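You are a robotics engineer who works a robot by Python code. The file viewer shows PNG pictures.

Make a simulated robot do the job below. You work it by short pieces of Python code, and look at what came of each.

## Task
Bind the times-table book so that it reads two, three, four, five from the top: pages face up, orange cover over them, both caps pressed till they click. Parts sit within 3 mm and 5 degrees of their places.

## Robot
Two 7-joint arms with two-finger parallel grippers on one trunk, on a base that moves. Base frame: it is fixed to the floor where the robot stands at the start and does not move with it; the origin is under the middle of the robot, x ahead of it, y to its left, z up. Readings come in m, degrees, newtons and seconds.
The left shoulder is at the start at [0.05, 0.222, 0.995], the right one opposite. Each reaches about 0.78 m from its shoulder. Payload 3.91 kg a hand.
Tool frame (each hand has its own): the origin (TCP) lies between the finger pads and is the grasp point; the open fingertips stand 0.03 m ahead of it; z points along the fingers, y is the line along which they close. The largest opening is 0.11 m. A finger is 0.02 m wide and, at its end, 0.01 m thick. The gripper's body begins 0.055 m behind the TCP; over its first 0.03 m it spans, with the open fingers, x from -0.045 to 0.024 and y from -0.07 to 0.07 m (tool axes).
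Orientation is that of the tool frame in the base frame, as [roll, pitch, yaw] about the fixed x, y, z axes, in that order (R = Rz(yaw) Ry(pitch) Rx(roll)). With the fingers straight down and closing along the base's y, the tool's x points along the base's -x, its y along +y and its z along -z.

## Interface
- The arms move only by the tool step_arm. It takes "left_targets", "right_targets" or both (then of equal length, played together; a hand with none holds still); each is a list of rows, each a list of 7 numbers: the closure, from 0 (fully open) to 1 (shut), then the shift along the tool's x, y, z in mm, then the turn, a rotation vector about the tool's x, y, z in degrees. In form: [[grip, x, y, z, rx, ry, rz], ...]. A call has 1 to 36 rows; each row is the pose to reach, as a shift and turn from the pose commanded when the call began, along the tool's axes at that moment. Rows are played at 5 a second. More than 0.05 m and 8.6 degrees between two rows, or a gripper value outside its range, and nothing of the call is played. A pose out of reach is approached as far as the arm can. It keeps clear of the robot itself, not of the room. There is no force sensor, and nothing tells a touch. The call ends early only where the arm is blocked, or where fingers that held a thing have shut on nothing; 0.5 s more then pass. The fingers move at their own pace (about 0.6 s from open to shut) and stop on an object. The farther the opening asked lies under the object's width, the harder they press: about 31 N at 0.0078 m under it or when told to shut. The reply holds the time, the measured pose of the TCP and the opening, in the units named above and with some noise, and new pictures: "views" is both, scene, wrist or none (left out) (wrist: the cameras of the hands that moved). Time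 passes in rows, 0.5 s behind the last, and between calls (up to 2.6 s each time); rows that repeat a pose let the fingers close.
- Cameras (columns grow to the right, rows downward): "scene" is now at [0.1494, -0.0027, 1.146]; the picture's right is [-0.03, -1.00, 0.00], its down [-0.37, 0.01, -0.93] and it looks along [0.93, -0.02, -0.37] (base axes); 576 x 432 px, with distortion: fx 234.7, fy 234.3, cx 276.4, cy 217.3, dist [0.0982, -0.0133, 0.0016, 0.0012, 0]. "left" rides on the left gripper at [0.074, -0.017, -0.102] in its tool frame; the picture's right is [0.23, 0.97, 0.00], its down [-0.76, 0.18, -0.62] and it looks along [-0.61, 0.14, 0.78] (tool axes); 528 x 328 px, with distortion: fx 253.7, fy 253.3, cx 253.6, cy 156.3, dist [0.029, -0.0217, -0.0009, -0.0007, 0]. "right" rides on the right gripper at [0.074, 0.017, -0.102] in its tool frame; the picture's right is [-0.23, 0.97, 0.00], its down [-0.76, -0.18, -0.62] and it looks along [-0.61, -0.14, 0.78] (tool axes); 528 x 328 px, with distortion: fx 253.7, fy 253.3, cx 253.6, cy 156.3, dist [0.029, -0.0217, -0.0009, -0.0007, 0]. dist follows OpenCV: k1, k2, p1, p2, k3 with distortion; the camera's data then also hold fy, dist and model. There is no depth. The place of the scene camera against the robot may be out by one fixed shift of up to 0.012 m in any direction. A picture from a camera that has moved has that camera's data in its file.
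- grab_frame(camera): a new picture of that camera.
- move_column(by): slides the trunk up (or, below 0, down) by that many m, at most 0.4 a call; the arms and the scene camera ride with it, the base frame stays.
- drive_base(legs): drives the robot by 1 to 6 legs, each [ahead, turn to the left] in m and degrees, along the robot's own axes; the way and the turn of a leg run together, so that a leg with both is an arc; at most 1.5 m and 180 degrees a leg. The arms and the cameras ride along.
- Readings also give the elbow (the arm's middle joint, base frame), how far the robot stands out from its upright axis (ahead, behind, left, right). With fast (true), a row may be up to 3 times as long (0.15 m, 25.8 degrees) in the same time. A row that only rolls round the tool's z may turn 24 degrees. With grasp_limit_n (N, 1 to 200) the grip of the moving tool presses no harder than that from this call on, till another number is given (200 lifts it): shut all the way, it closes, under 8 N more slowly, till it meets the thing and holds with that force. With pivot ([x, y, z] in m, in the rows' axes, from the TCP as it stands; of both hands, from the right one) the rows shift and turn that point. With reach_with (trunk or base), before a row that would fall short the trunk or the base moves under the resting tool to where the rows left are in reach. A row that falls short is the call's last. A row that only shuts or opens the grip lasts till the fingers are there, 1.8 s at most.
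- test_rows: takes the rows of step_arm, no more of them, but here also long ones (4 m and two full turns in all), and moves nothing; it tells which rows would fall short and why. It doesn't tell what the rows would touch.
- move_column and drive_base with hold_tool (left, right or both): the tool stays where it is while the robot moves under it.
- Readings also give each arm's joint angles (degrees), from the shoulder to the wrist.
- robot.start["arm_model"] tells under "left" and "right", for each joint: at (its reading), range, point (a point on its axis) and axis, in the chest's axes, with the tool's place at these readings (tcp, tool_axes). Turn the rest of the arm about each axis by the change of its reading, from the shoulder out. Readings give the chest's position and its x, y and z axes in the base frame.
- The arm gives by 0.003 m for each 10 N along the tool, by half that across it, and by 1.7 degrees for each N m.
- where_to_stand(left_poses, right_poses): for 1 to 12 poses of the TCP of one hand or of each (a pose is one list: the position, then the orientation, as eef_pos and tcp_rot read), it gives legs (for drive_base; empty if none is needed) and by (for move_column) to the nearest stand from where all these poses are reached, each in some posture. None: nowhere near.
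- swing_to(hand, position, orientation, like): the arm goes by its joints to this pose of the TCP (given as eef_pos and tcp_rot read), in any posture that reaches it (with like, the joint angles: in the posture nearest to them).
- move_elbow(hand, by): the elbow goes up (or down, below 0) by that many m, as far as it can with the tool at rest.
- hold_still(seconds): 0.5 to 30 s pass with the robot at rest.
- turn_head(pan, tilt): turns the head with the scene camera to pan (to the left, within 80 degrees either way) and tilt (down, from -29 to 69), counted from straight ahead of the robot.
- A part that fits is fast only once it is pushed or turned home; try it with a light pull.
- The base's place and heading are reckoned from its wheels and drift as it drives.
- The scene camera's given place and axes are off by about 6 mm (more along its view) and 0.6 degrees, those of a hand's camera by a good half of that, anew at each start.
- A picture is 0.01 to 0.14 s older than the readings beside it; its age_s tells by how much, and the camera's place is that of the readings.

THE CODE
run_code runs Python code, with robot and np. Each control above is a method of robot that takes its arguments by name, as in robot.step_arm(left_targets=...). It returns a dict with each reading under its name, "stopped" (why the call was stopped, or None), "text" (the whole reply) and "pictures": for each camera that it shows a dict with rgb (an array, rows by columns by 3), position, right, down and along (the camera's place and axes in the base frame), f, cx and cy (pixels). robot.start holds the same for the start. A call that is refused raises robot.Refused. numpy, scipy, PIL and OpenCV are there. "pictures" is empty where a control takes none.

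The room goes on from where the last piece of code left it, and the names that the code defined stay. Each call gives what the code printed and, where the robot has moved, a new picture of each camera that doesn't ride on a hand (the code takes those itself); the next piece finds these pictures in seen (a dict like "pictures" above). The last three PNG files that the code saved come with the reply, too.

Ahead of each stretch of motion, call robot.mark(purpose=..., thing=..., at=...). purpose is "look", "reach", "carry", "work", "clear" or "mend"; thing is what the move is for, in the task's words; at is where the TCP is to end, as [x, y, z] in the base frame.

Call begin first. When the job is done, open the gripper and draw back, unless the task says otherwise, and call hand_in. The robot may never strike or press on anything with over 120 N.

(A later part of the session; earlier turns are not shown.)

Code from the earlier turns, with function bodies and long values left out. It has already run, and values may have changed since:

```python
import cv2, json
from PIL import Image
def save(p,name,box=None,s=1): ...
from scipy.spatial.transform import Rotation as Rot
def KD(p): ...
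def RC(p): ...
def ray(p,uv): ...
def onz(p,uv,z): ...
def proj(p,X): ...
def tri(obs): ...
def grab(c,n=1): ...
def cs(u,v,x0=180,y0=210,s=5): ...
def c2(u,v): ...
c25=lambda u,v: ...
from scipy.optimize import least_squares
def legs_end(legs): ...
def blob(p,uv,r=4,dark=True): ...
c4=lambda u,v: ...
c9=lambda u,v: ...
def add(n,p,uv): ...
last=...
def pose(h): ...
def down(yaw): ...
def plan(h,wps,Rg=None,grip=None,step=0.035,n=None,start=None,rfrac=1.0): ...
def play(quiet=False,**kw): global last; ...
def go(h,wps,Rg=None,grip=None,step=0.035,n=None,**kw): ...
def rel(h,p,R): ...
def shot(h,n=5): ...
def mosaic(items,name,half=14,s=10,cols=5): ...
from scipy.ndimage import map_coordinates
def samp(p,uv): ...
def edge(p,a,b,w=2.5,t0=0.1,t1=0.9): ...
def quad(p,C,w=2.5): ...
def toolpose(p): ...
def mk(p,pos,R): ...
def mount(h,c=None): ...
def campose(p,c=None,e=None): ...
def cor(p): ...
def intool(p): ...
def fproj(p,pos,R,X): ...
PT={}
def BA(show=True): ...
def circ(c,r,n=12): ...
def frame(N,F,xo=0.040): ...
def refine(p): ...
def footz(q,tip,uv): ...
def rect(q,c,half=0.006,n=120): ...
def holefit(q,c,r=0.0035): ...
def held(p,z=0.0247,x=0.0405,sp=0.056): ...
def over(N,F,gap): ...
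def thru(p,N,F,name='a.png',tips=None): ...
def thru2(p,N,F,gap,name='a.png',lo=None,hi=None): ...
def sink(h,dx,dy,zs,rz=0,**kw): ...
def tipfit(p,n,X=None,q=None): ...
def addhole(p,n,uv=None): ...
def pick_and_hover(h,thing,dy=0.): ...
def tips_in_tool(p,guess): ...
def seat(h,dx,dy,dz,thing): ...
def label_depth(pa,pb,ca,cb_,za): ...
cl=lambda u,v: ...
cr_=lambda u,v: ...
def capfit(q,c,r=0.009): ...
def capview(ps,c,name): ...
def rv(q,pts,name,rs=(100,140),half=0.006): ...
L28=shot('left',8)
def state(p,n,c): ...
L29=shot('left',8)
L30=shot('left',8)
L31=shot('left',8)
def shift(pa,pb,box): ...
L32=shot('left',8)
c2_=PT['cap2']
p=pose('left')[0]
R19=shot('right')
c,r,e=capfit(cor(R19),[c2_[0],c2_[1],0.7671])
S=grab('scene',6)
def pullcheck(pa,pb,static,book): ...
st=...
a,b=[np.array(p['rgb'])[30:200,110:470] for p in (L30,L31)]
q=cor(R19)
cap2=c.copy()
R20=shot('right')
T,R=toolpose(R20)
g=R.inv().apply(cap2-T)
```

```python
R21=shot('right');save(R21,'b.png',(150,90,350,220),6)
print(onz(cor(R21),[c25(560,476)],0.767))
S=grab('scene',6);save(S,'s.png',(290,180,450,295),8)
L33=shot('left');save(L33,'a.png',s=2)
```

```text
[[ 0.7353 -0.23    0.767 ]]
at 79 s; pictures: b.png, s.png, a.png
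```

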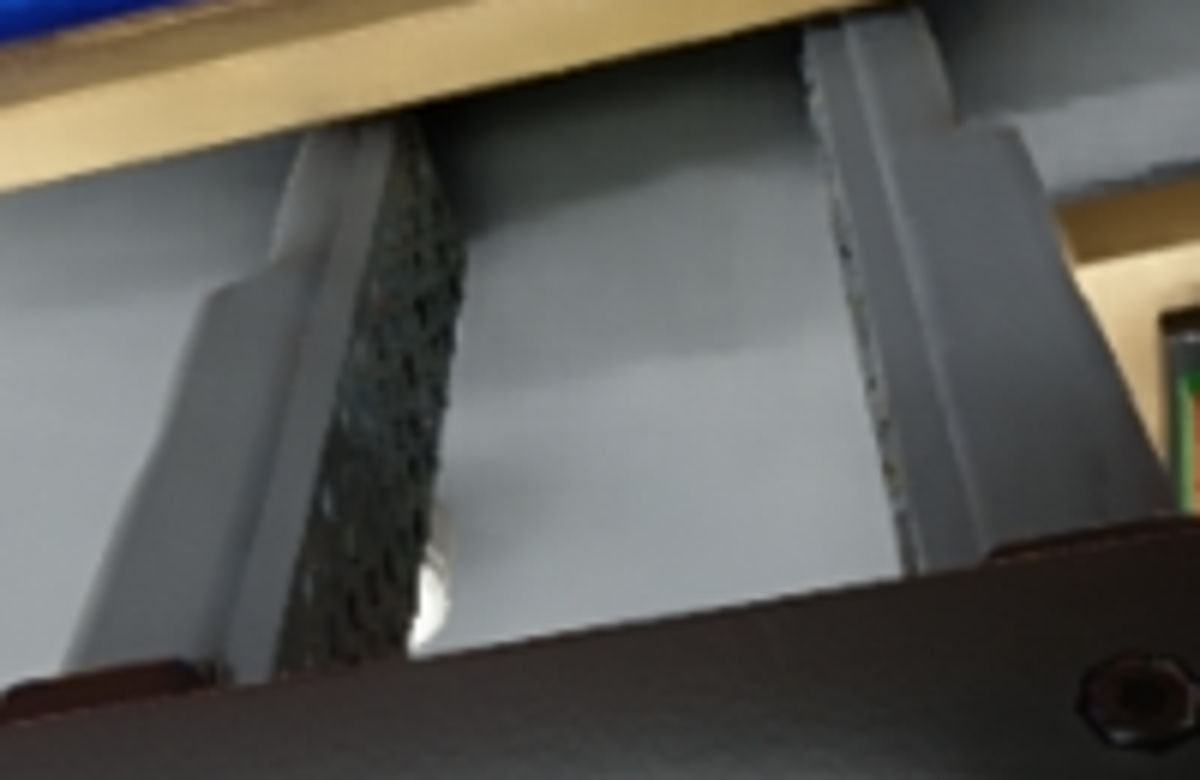

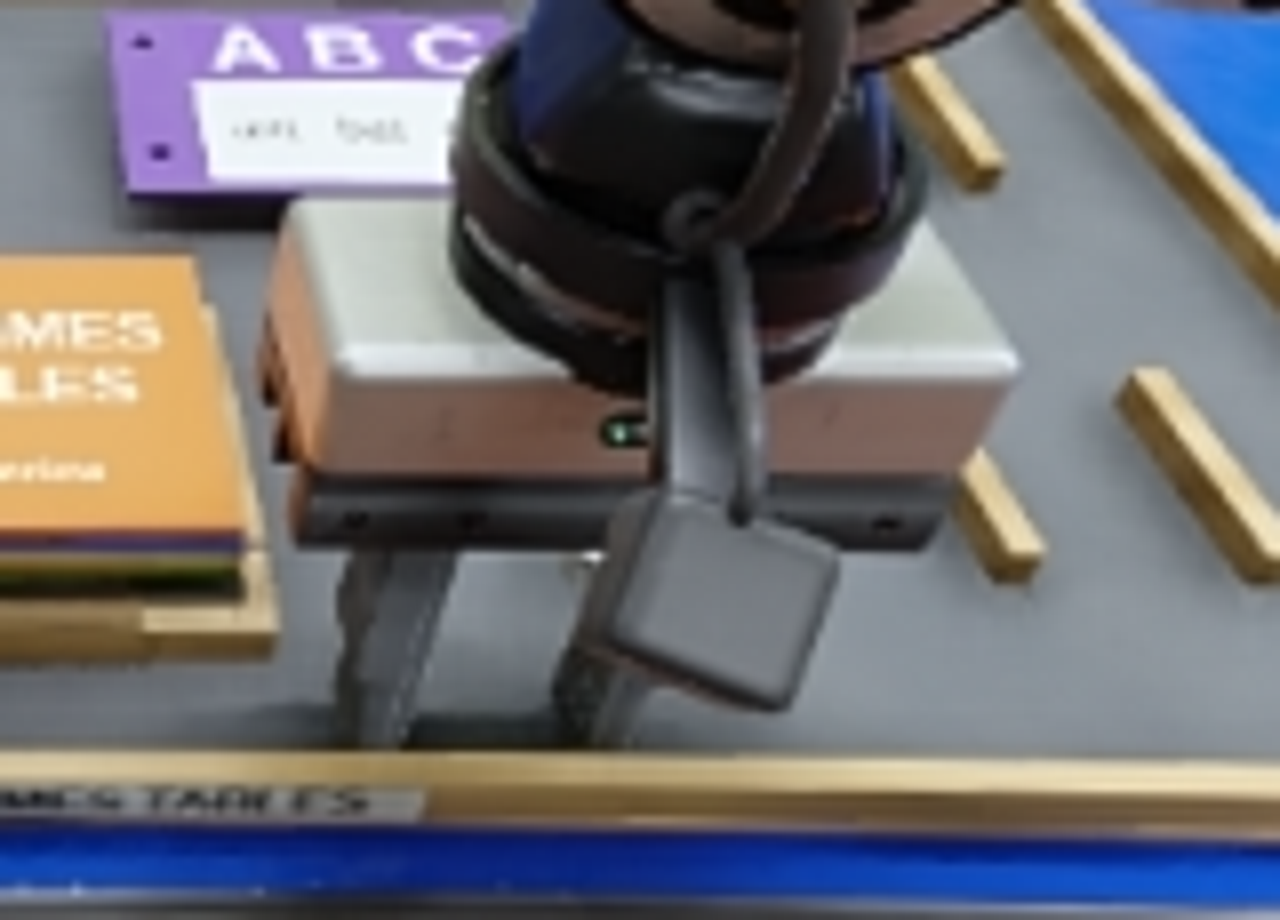

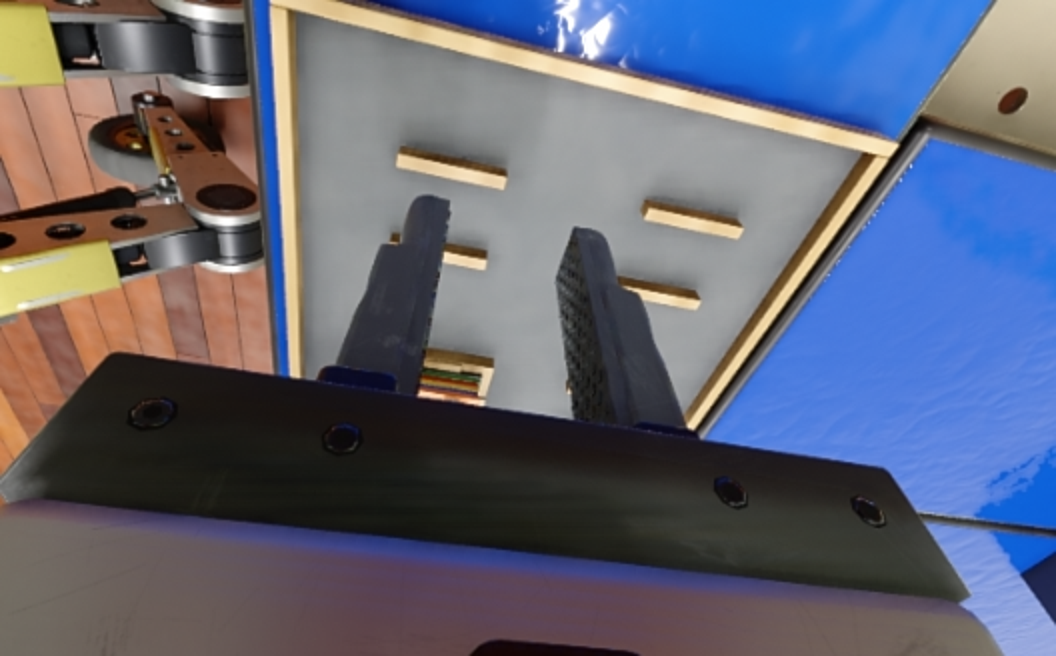

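```python
robot.mark(purpose='mend',thing='second cap',at=[0.737,-0.239,0.789])
p=pose('right')[0]
go('right',[p+[0.003,0,0.022],[0.737,-0.239,0.822]],down(188.8),step=0.022)
R22=shot('right');save(R22,'b.png',s=2.5)
c,r,e=capfit(cor(R22),[0.737,-0.239,0.7671]);print(c,r,e)
```

```text
right [0.7364, -0.2384, 0.8236] [-179.8, 0.0, -171.1] 0.0362 [107.5, 42.4, -108.6, 105.9, -79.3, 80.5, -120.3] chest [0.2855, -0.1286, 0.9958] stopped: None
[ 0.7341 -0.2376  0.7671] 8.594924554757352 0.071604226925432
at 81 s; pictures: scene, b.png
```

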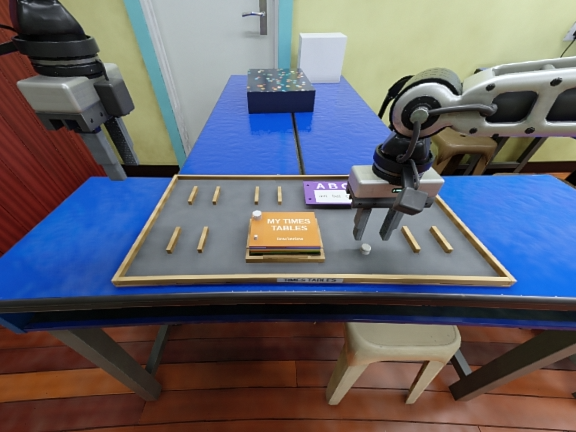

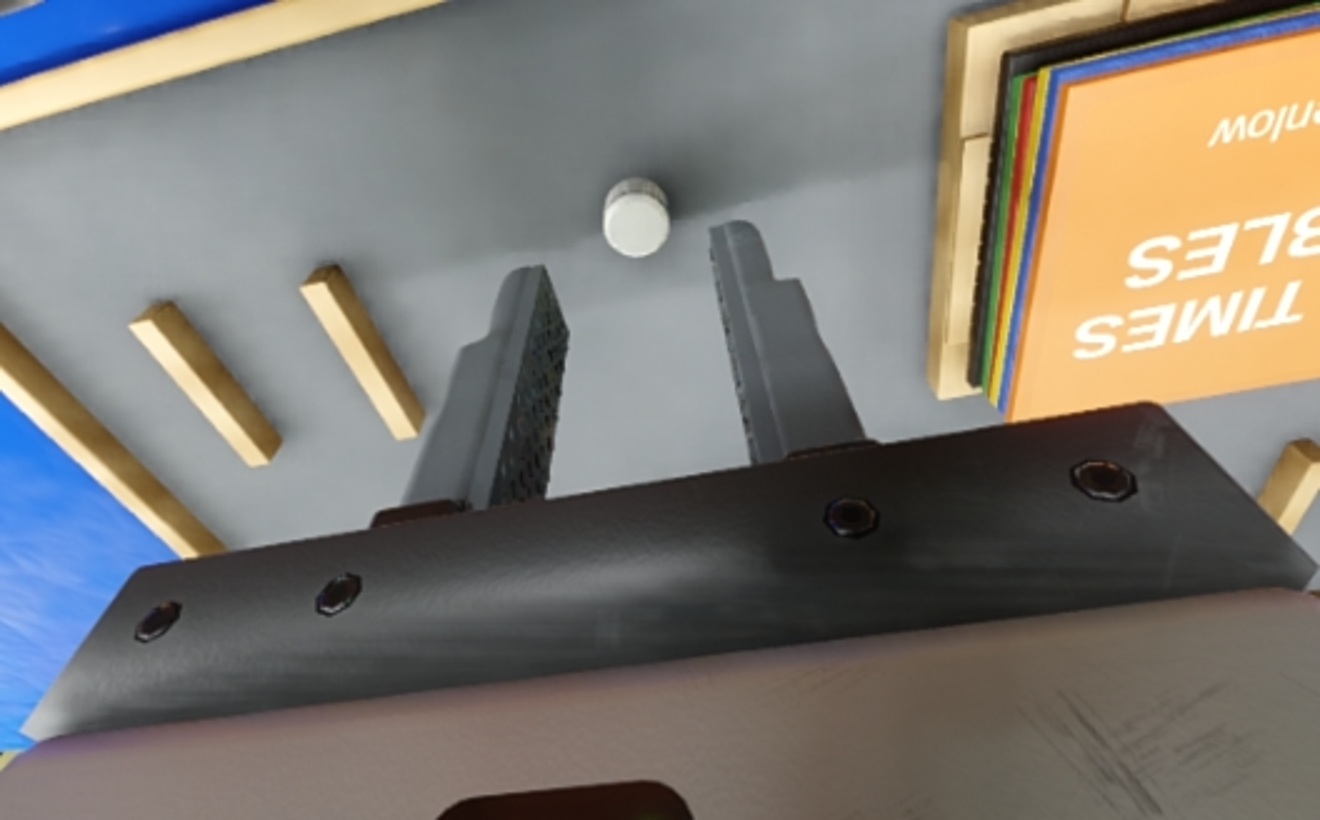

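```python
refine(R22);cap2=c.copy()
robot.mark(purpose='reach',thing='second cap',at=[float(c[0]),float(c[1]),0.7895])
go('right',[[c[0],c[1],0.7897]],down(188.8),step=0.018)
R23=shot('right');save(R23,'b.png',s=2.5)
T,R=toolpose(R23);g=R.inv().apply(cap2-T);print(g,capfit(intool(R23),g,0.008))
```

```text
right [0.7322, -0.2376, 0.7892] [-179.8, 0.1, -171.1] 0.0362 [105.1, 41.8, -111.9, 106.8, -82.5, 76.0, -118.9] chest [0.2855, -0.1286, 0.9959] stopped: None
[-0.0018 -0.0009  0.0226] (array([-0.0006, -0.0007,  0.0226]), np.float64(8.3688060427874), np.float64(0.14766263325072337))
at 82 s; pictures: scene, b.png
```

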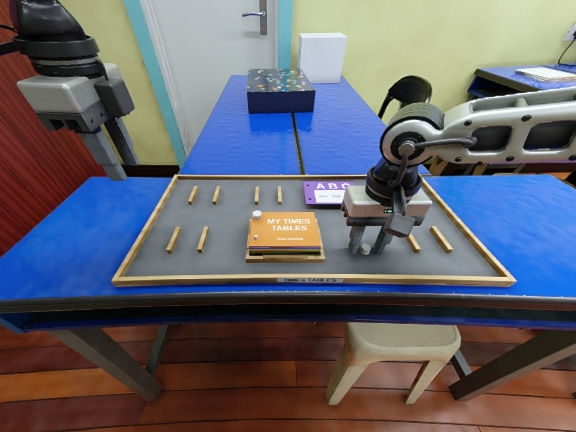

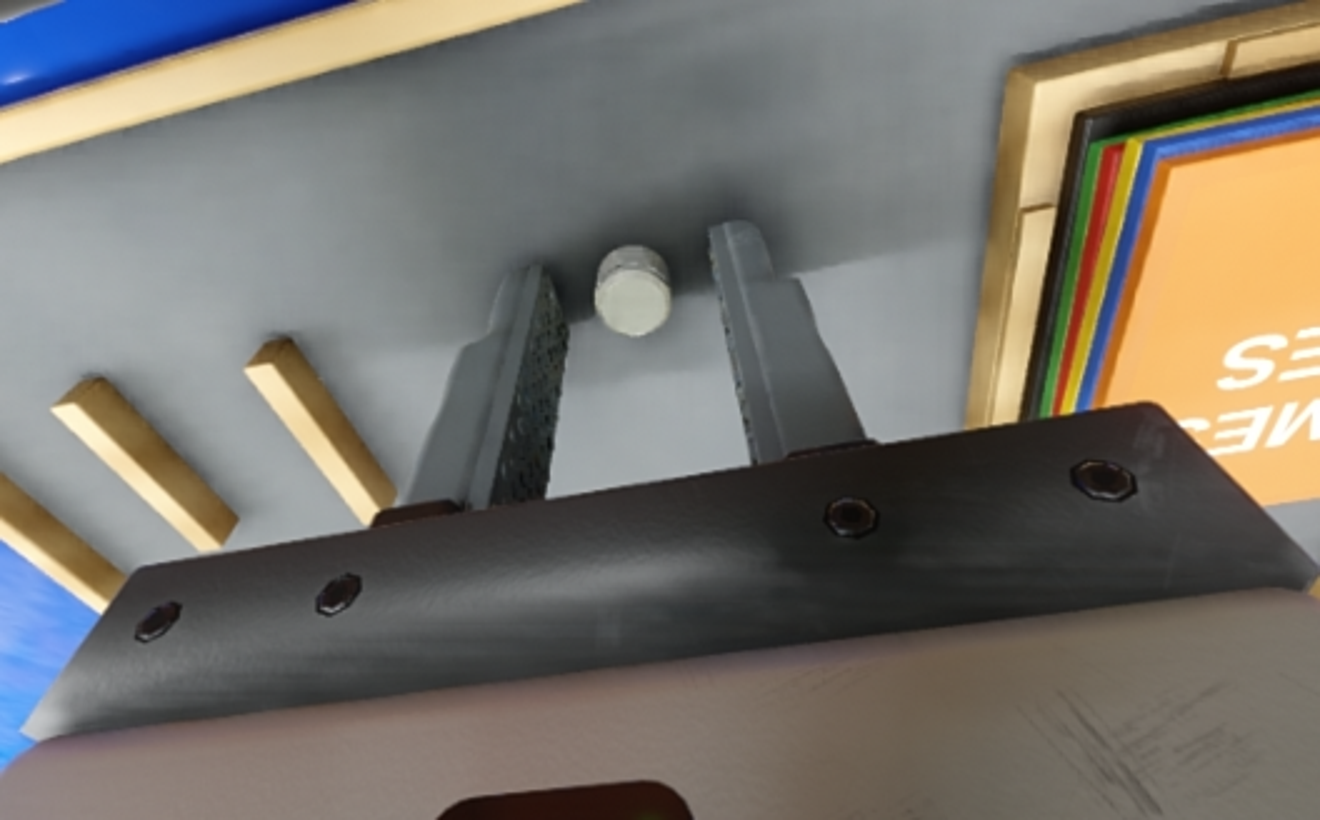

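```python
play(right_targets=[[1,0,0,0,0,0,0]],grasp_limit_n=30)
R24=shot('right')
assert 0.012<last['right_gripper_width']<0.02
CP,r,e=capfit(intool(R24),[-0.0006,0,0.0226],0.0076);print(CP,r,e)
refine(R24);R=down(188.8);T=PT['tipN']+[0,0,0.024]-R.apply(CP+[0,0,.012]);print(T)
robot.mark(purpose='carry',thing='second cap',at=[float(T[0]),float(T[1]),0.834])
p=pose('right')[0]
go('right',[p+[0,0.005,.035],[0.722,-0.17,0.858],T],R,step=0.035)
R25=shot('right',8);save(R25,'b.png',s=2.5)
CP2,r,e=capfit(intool(R25),CP,0.0076);print(CP2,r,e)
capview([R23,R24,R25],CP2,'a.png')
T,R=toolpose(R25);gs=[R.inv().apply(PT[n]-T) for n in ['tipN','tipF']];print(gs)
q=intool(R25);print(tipfit(R25,None,gs[0],q));rv(q,gs[:1],'c.png')
```

```text
right [0.7323, -0.2378, 0.7892] [179.7, 0.0, -171.2] 0.0159 [105.0, 42.2, -111.7, 106.8, -82.4, 75.6, -119.2] chest [0.2855, -0.1285, 0.9959] stopped: None
[-0.001  -0.0002  0.0226] 8.406375999350884 0.3139893765077062
[ 0.6995 -0.0375  0.8589]
right [0.6993, -0.0363, 0.8592] [-179.9, 0.1, -171.2] 0.0159 [107.8, 7.1, -101.6, 86.2, -71.7, 82.4, -104.6] chest [0.2856, -0.1278, 0.9935] stopped: None
[ 0.0002 -0.0009  0.0226] 7.668756661983911 0.5401070553931779
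[array([-0.0006, -0.0016,  0.0589]), array([-0.0566, -0.0014,  0.0591])]
(array([252.3521,  92.9844]), array([-0.0007, -0.0009,  0.0589]), np.float64(2.6827199866209495))
at 85 s; pictures: scene, b.png, a.png, c.png
```

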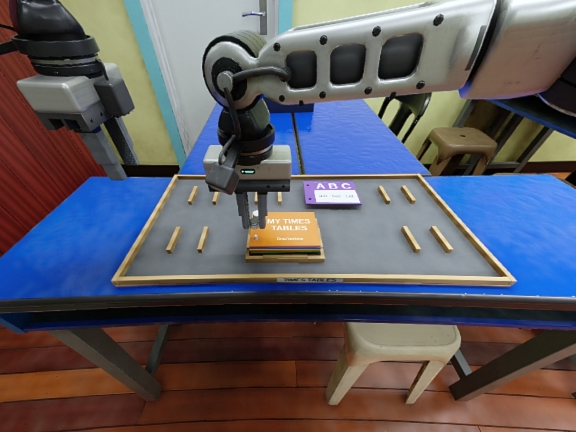

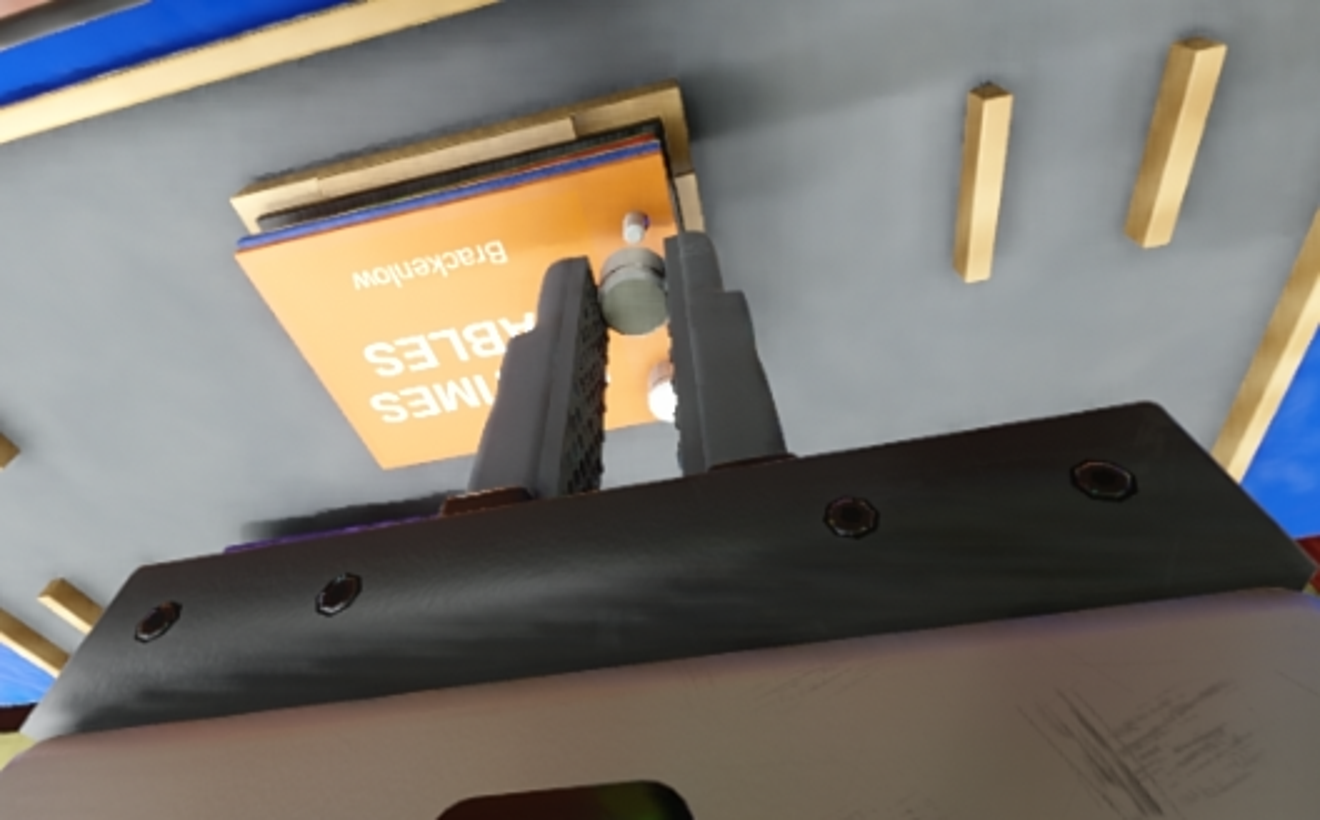

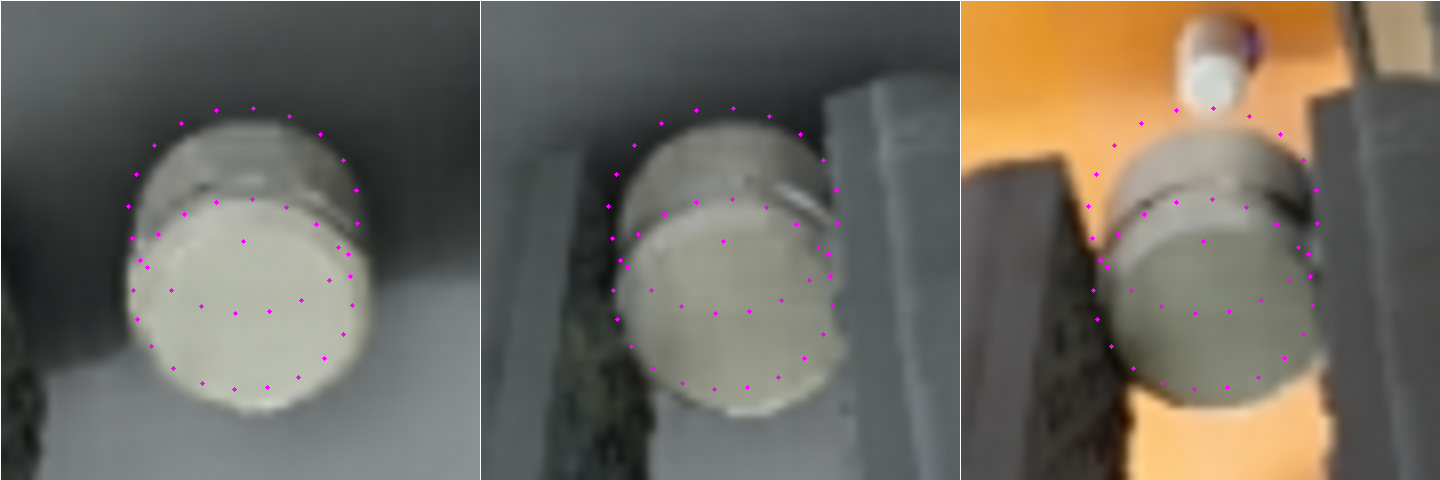

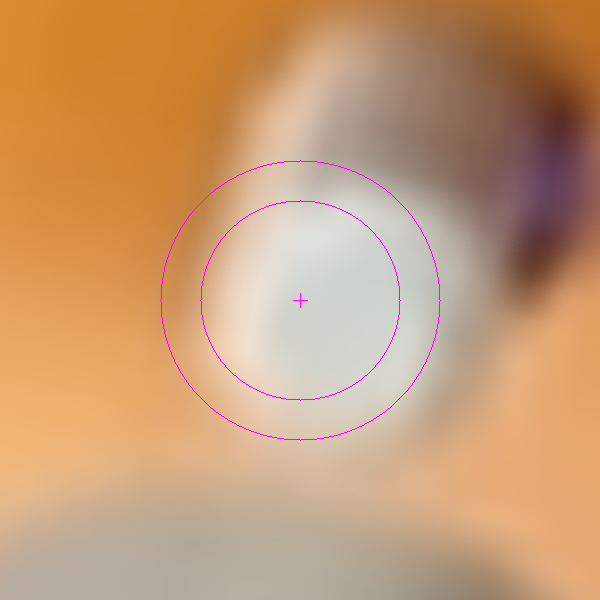

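```python
CP2=np.array([-0.0016,-0.00025,0.0226]);capview([R24,R25],CP2,'a.png')
rv(q,[CP2],'c.png',rs=(190,218),half=0.012)
Cc=onz(q,[c25(660,152),c25(234,254),c25(383,469)],0.067);print(Cc,np.linalg.norm(np.diff(Cc,axis=0),axis=1))
mosaic([(R25,c25(*u)) for u in [(660,152),(234,254),(383,469)]],'b.png',10,16,3)
```

```text
[[ 0.0158  0.0105  0.067 ]
 [ 0.0151 -0.1136  0.067 ]
 [-0.0746 -0.1137  0.067 ]] [0.1241 0.0897]
at 85 s; pictures: a.png, c.png, b.png
```

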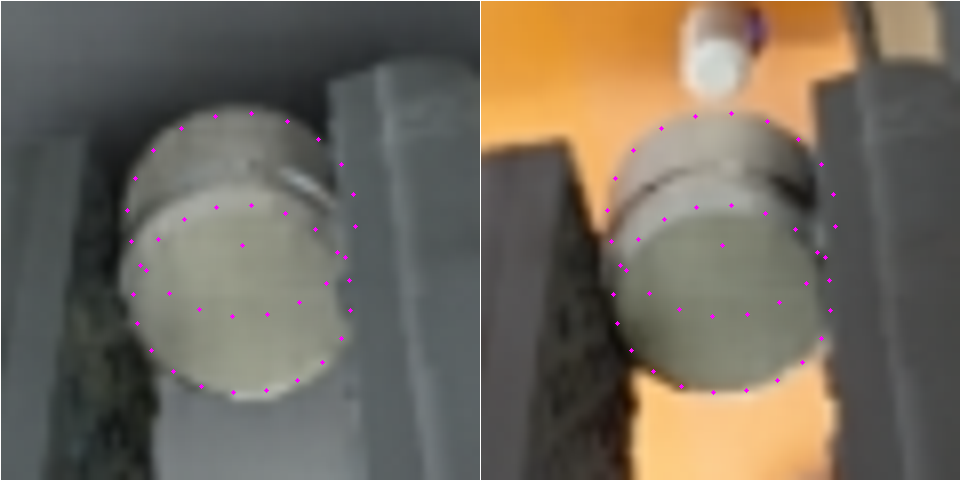

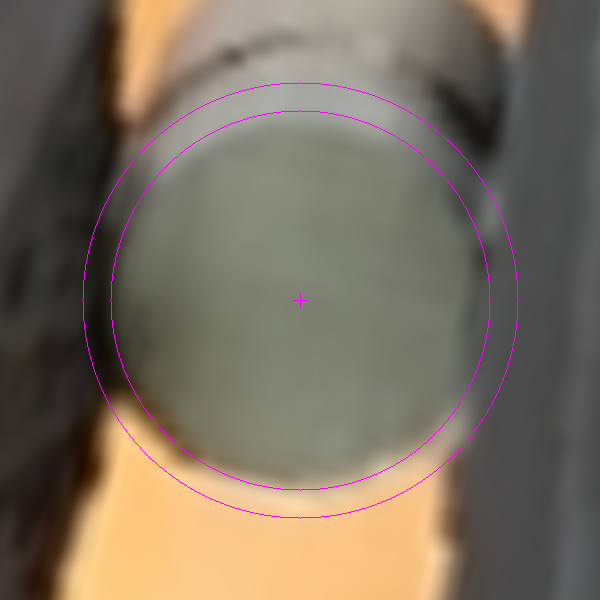

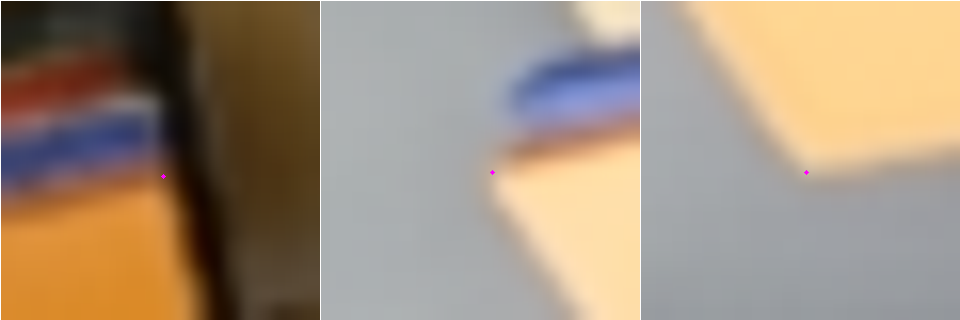

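```python
sink('right',0.5,-0.6,[9,18,22.3])
R26=shot('right',8);save(R26,'b.png',s=2.5)
T,R=toolpose(R26);gs=[R.inv().apply(PT[n]-T) for n in ['tipN','tipF']];print(gs)
def coverpose(pa,za,pb,zb):
    # match the cover's print and edges between two views; gives the map from tool xy in pa to tool xy in pb
    xs=np.arange(0.022,-0.06,-0.0004);ys=np.arange(-0.122,0.02,0.0004);Y,X=np.meshgrid(ys,xs);ims=[];ms=[]
    for p,z in ((pa,za),(pb,zb)):
        uv=proj(intool(p),np.c_[X.ravel(),Y.ravel(),np.full(X.size,z)]).reshape(*X.shape,2).astype(np.float32)
        m=np.ones((328,528),np.uint8)
        cv2.fillPoly(m,[(np.array([(0,570),(430,480),(490,325),(535,245),(600,235),(720,215),(800,440),(1320,380),(1320,820),(0,820)])/2.5).astype(np.int32)],0)
        rgb=np.array(p['rgb'],np.float32);ims.append(cv2.remap(rgb@np.array([.3,.59,.11],np.float32),uv[...,0],uv[...,1],cv2.INTER_CUBIC));ms.append(cv2.remap(m,uv[...,0],uv[...,1],cv2.INTER_NEAREST)>0)
    m=ms[0]&ms[1]&(X<0.017)&(Y<0.0125)&(Y>-0.116);m=cv2.erode(m.astype(np.uint8),np.ones((3,3)))>0
    hp=[cv2.GaussianBlur(a,(0,0),1.8)-cv2.GaussianBlur(a,(0,0),5) for a in ims]
    def W(x,px,py): return x[0]*1e-3+(1+x[2]/100)*px-x[3]/100*py,x[1]*1e-3+(1+x[2]/100)*py+x[3]/100*px
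    def f(x):
        a,b=W(x,X[m],Y[m]);return map_coordinates(hp[1].astype(float),[(0.022-a)/.0004,(b+.122)/.0004],order=1,mode='nearest')-hp[0][m]
    s=least_squares(f,np.zeros(4)+.01,loss='soft_l1',f_scale=3);return s.x
x=coverpose(R25,0.0675,R26,0.0675-0.0223);print(x)
k=1/(1+x[2]/100);o=intool(R26)['position'];t=np.array([-0.0011+x[0]*1e-3,-0.0009+x[1]*1e-3,0.0452]);print('post at cover level',(o+(t-o)*k)*1000,'cap',CP2*1000)
```

```text
right [0.6994, -0.0383, 0.8368] [-179.9, 0.1, -171.2] 0.0159 [105.7, 7.2, -103.1, 87.1, -73.8, 80.3, -104.0] chest [0.2856, -0.1277, 0.9935] stopped: None
[array([-0.001 ,  0.0004,  0.0364]), array([-0.057 ,  0.0006,  0.0366])]
[-0.0917  1.0928  0.2488 -0.0978]
post at cover level [-1.0136  0.2329 44.8393] cap [-1.6  -0.25 22.6 ]
at 86 s; pictures: scene, b.png
```

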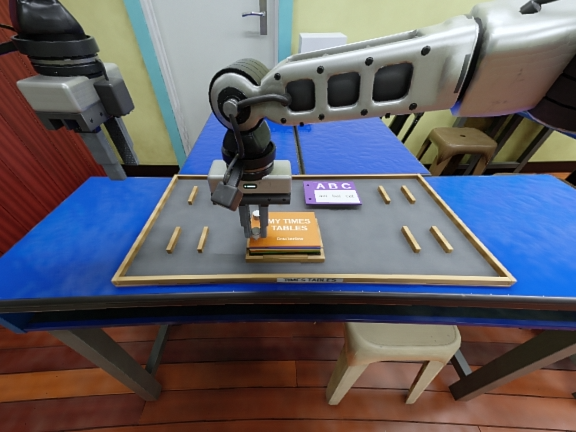

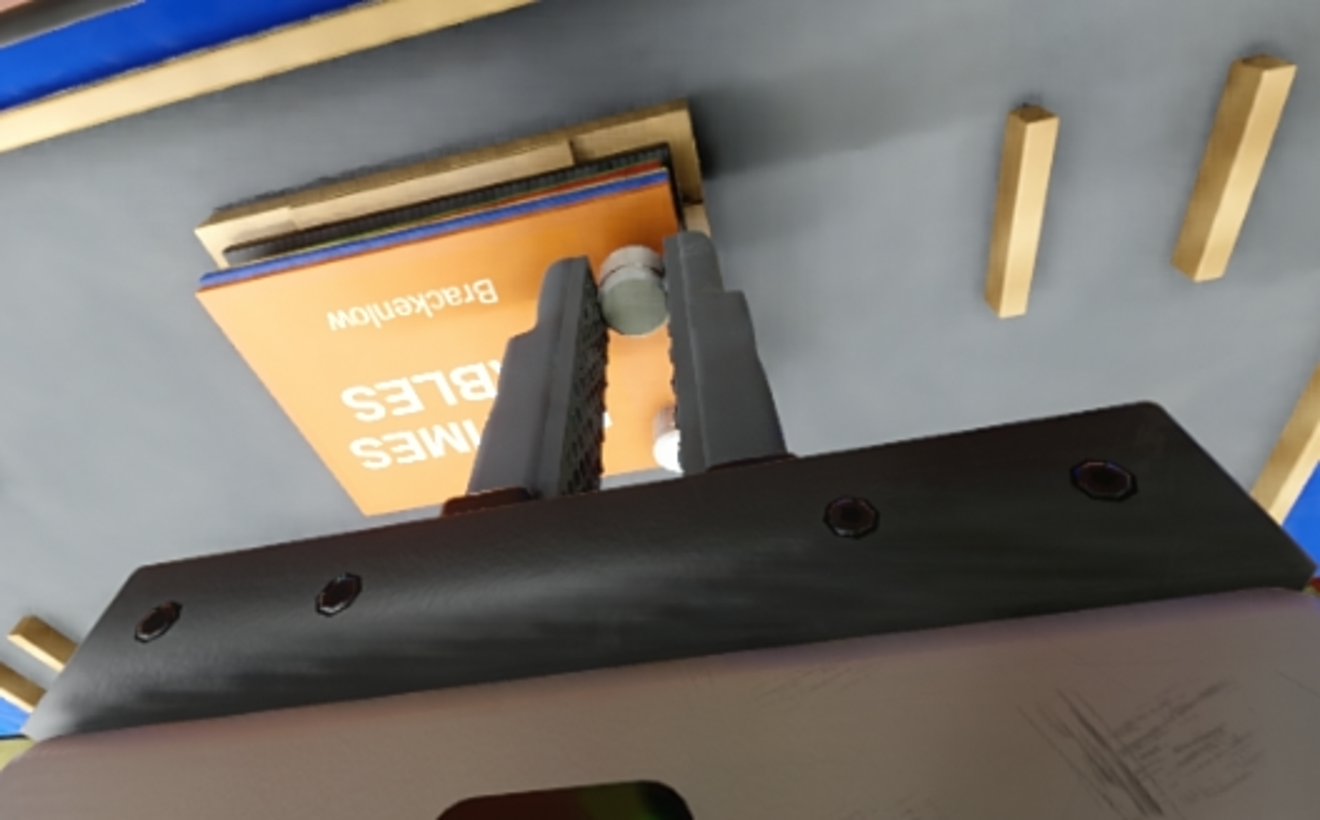

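```python
robot.mark(purpose='work',thing='second cap',at=[0.699,-0.0378,0.825])
sink('right',0.5,0.45,[1,3.5,6,8.5])
R27=shot('right',8);capview([R26,R27],CP2,'a.png')
def cov(p,zb):
    x=coverpose(R26,0.0448,p,zb);k=1/(1+x[2]/100);t=np.array([-0.001+x[0]*1e-3,0.0002+x[1]*1e-3,zb]);print('post at cover level',(o+(t-o)*k)*1000,'tcp',toolpose(p)[0])
cov(R27,0.0363)
S=grab('scene',6);save(S,'s.png',(230,200,290,265),14)
```

```text
right [0.6983, -0.0365, 0.8273] [-179.9, 0.3, -171.2] 0.0159 [106.0, 7.0, -104.8, 87.7, -73.6, 78.3, -103.8] chest [0.2865, -0.1281, 0.9925] stopped: None
post at cover level [-1.1153 -0.5604 36.5339] tcp [ 0.6986 -0.0369  0.8279]
at 87 s; pictures: scene, a.png, s.png
```

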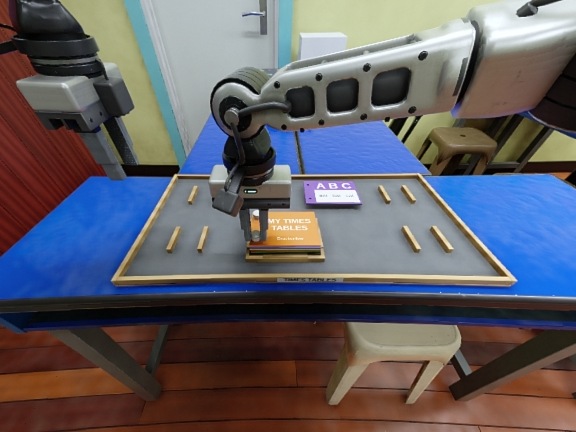

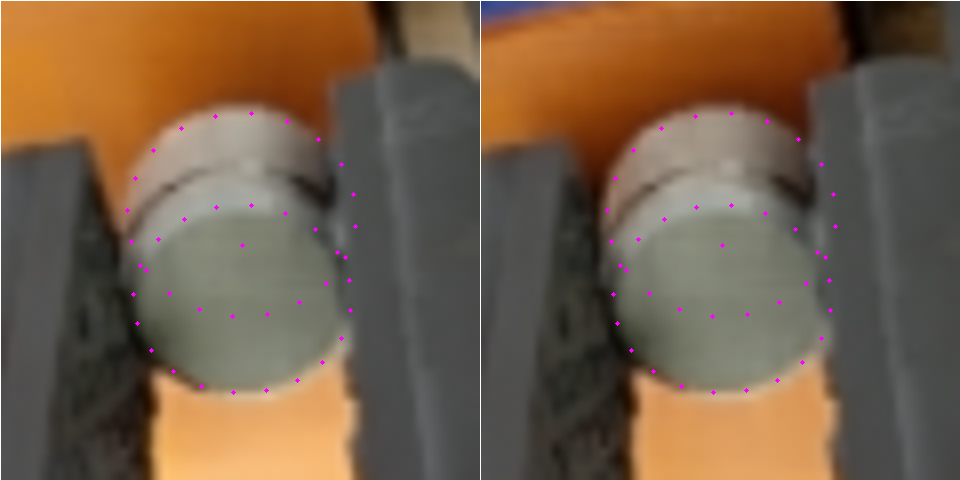

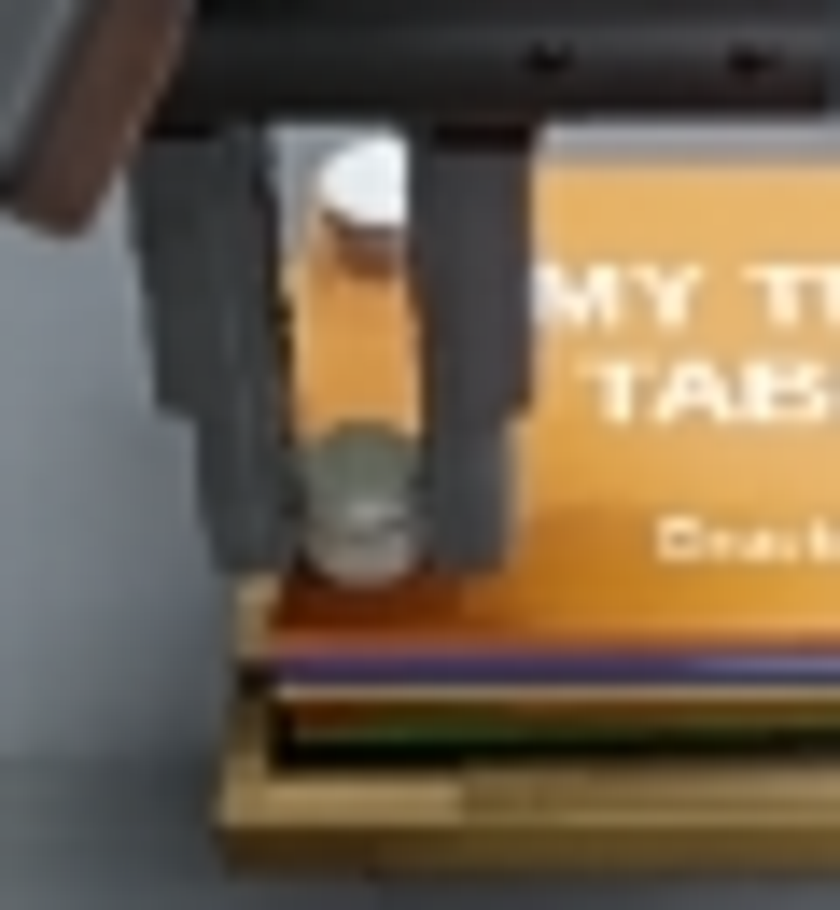

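```python
sink('right',0,0,[3,6,9,12.5])
R28=shot('right',8);cov(R28,0.0347)
sink('right',0,0,[-6,-11,-14])
R29=shot('right',8);cov(R29,0.036)
save(R28,'a.png',s=2.5);save(R29,'b.png',s=2.5)
a,b=[np.array(p['rgb'])[20:220,50:528] for p in (R28,R29)]
Image.fromarray(np.clip(128+2*(b-a),0,255).astype(np.uint8)).resize((1434,600),Image.BICUBIC).save('c.png')
```

```text
right [0.699, -0.0382, 0.8273] [179.9, 0.4, -171.2] 0.016 [105.5, 6.9, -104.8, 87.3, -73.9, 78.1, -104.0] chest [0.2835, -0.1294, 0.9942] stopped: None
post at cover level [-0.5222 -0.8737 34.6036] tcp [ 0.6996 -0.0378  0.8268]
right [0.7003, -0.0367, 0.8297] [180.0, 0.0, -171.2] 0.0159 [105.8, 7.0, -104.5, 87.2, -73.5, 78.7, -104.2] chest [0.2859, -0.1284, 0.9939] stopped: None
post at cover level [-1.166  -1.1078 36.2793] tcp [ 0.6997 -0.0369  0.8296]
at 89 s; pictures: scene, a.png, b.png, c.png
```

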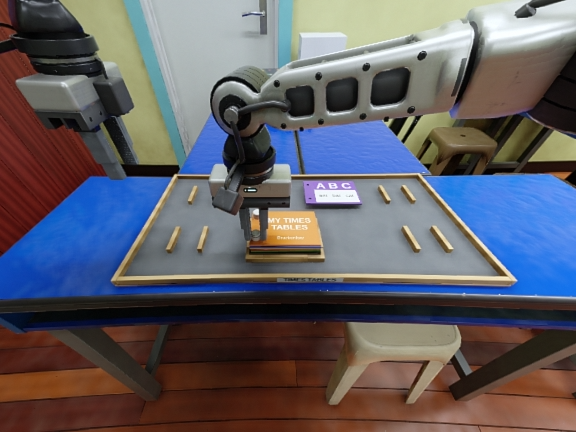

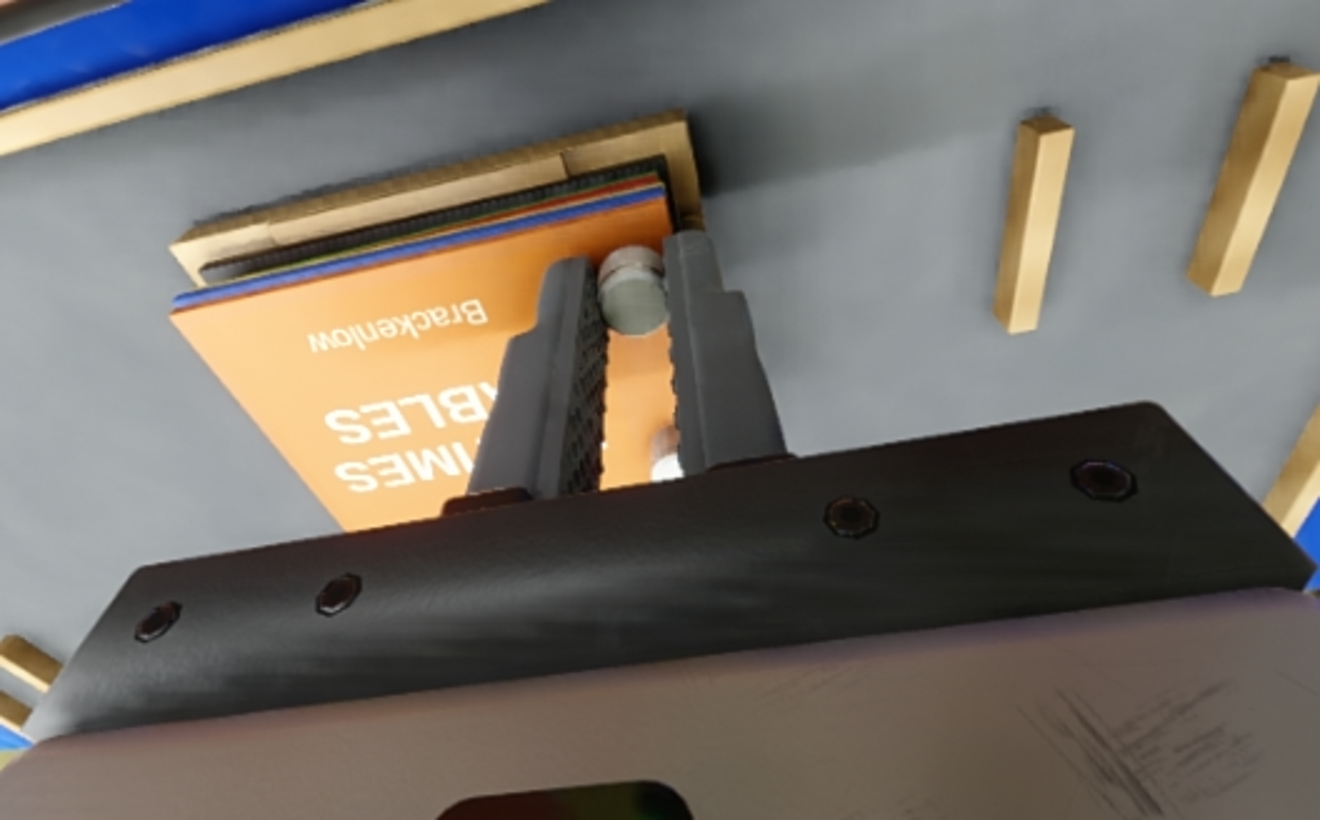

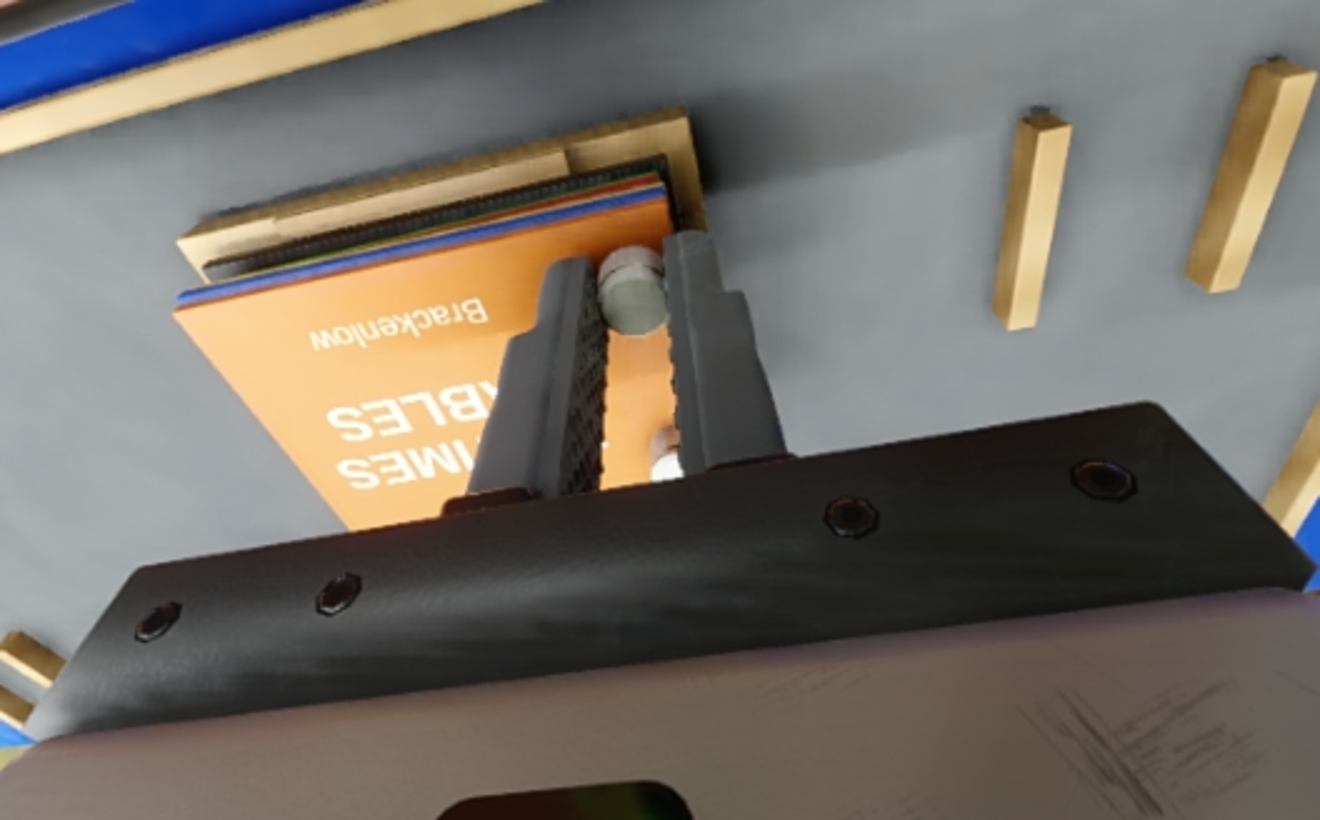

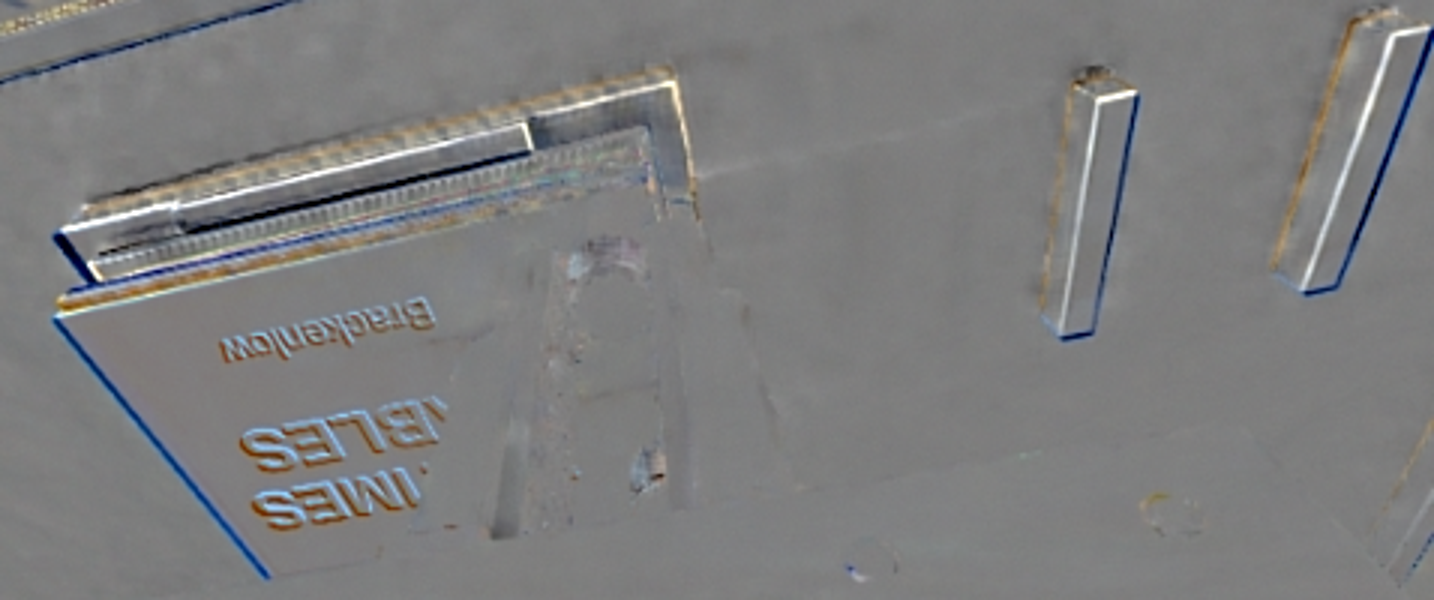

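```python
robot.mark(purpose='clear',thing='second cap',at=[0.68,-0.26,0.93])
play(right_targets=[[1,0,0,2,0,0,0],[1,0,0,3.8,0,0,0],[0.68,0,0,3.8,0,0,0]],grasp_limit_n=200)
R30=shot('right',8)
p=pose('right')[0]
go('right',[p+[0,0,0.04]],grip=0.0,n=3)
R31=shot('right',8);save(R31,'b.png',s=2.5);save(R30,'c.png',s=2.5)
q=cor(R31)
for n in ['tipN','tipF']:
    c0=PT[n].copy();c0[2]=0.8037;print(n,c0,capfit(q,c0,0.008))
mosaic([(R31,proj(q,PT[n])[0],np.vstack([proj(q,circ([*PT[n][:2],z],rr,20)) for z,rr in ((.8037,.0076),(.7917,.0087))])) for n in ['tipN','tipF']],'a.png',22,14,2)
```

```text
right [0.7008, -0.0389, 0.8265] [-179.8, 0.1, -171.1] 0.0349 [105.6, 6.8, -104.7, 87.2, -73.8, 78.7, -104.1] chest [0.2857, -0.1284, 0.9941] stopped: None
right [0.6972, -0.038, 0.8666] [-179.8, 0.1, -171.1] 0.1099 [108.9, 7.2, -101.5, 86.3, -70.7, 82.9, -104.8] chest [0.2857, -0.1285, 0.9941] stopped: None
tipN [ 0.7005 -0.0375  0.8037] (array([ 0.7006, -0.0379,  0.8037]), np.float64(8.69746888038068), np.float64(0.15074893679033696))
tipF [ 0.7558 -0.0288  0.8037] (array([ 0.7566, -0.029 ,  0.8037]), np.float64(8.674898592668995), np.float64(0.12691818341284478))
at 91 s; pictures: scene, b.png, c.png, a.png
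```

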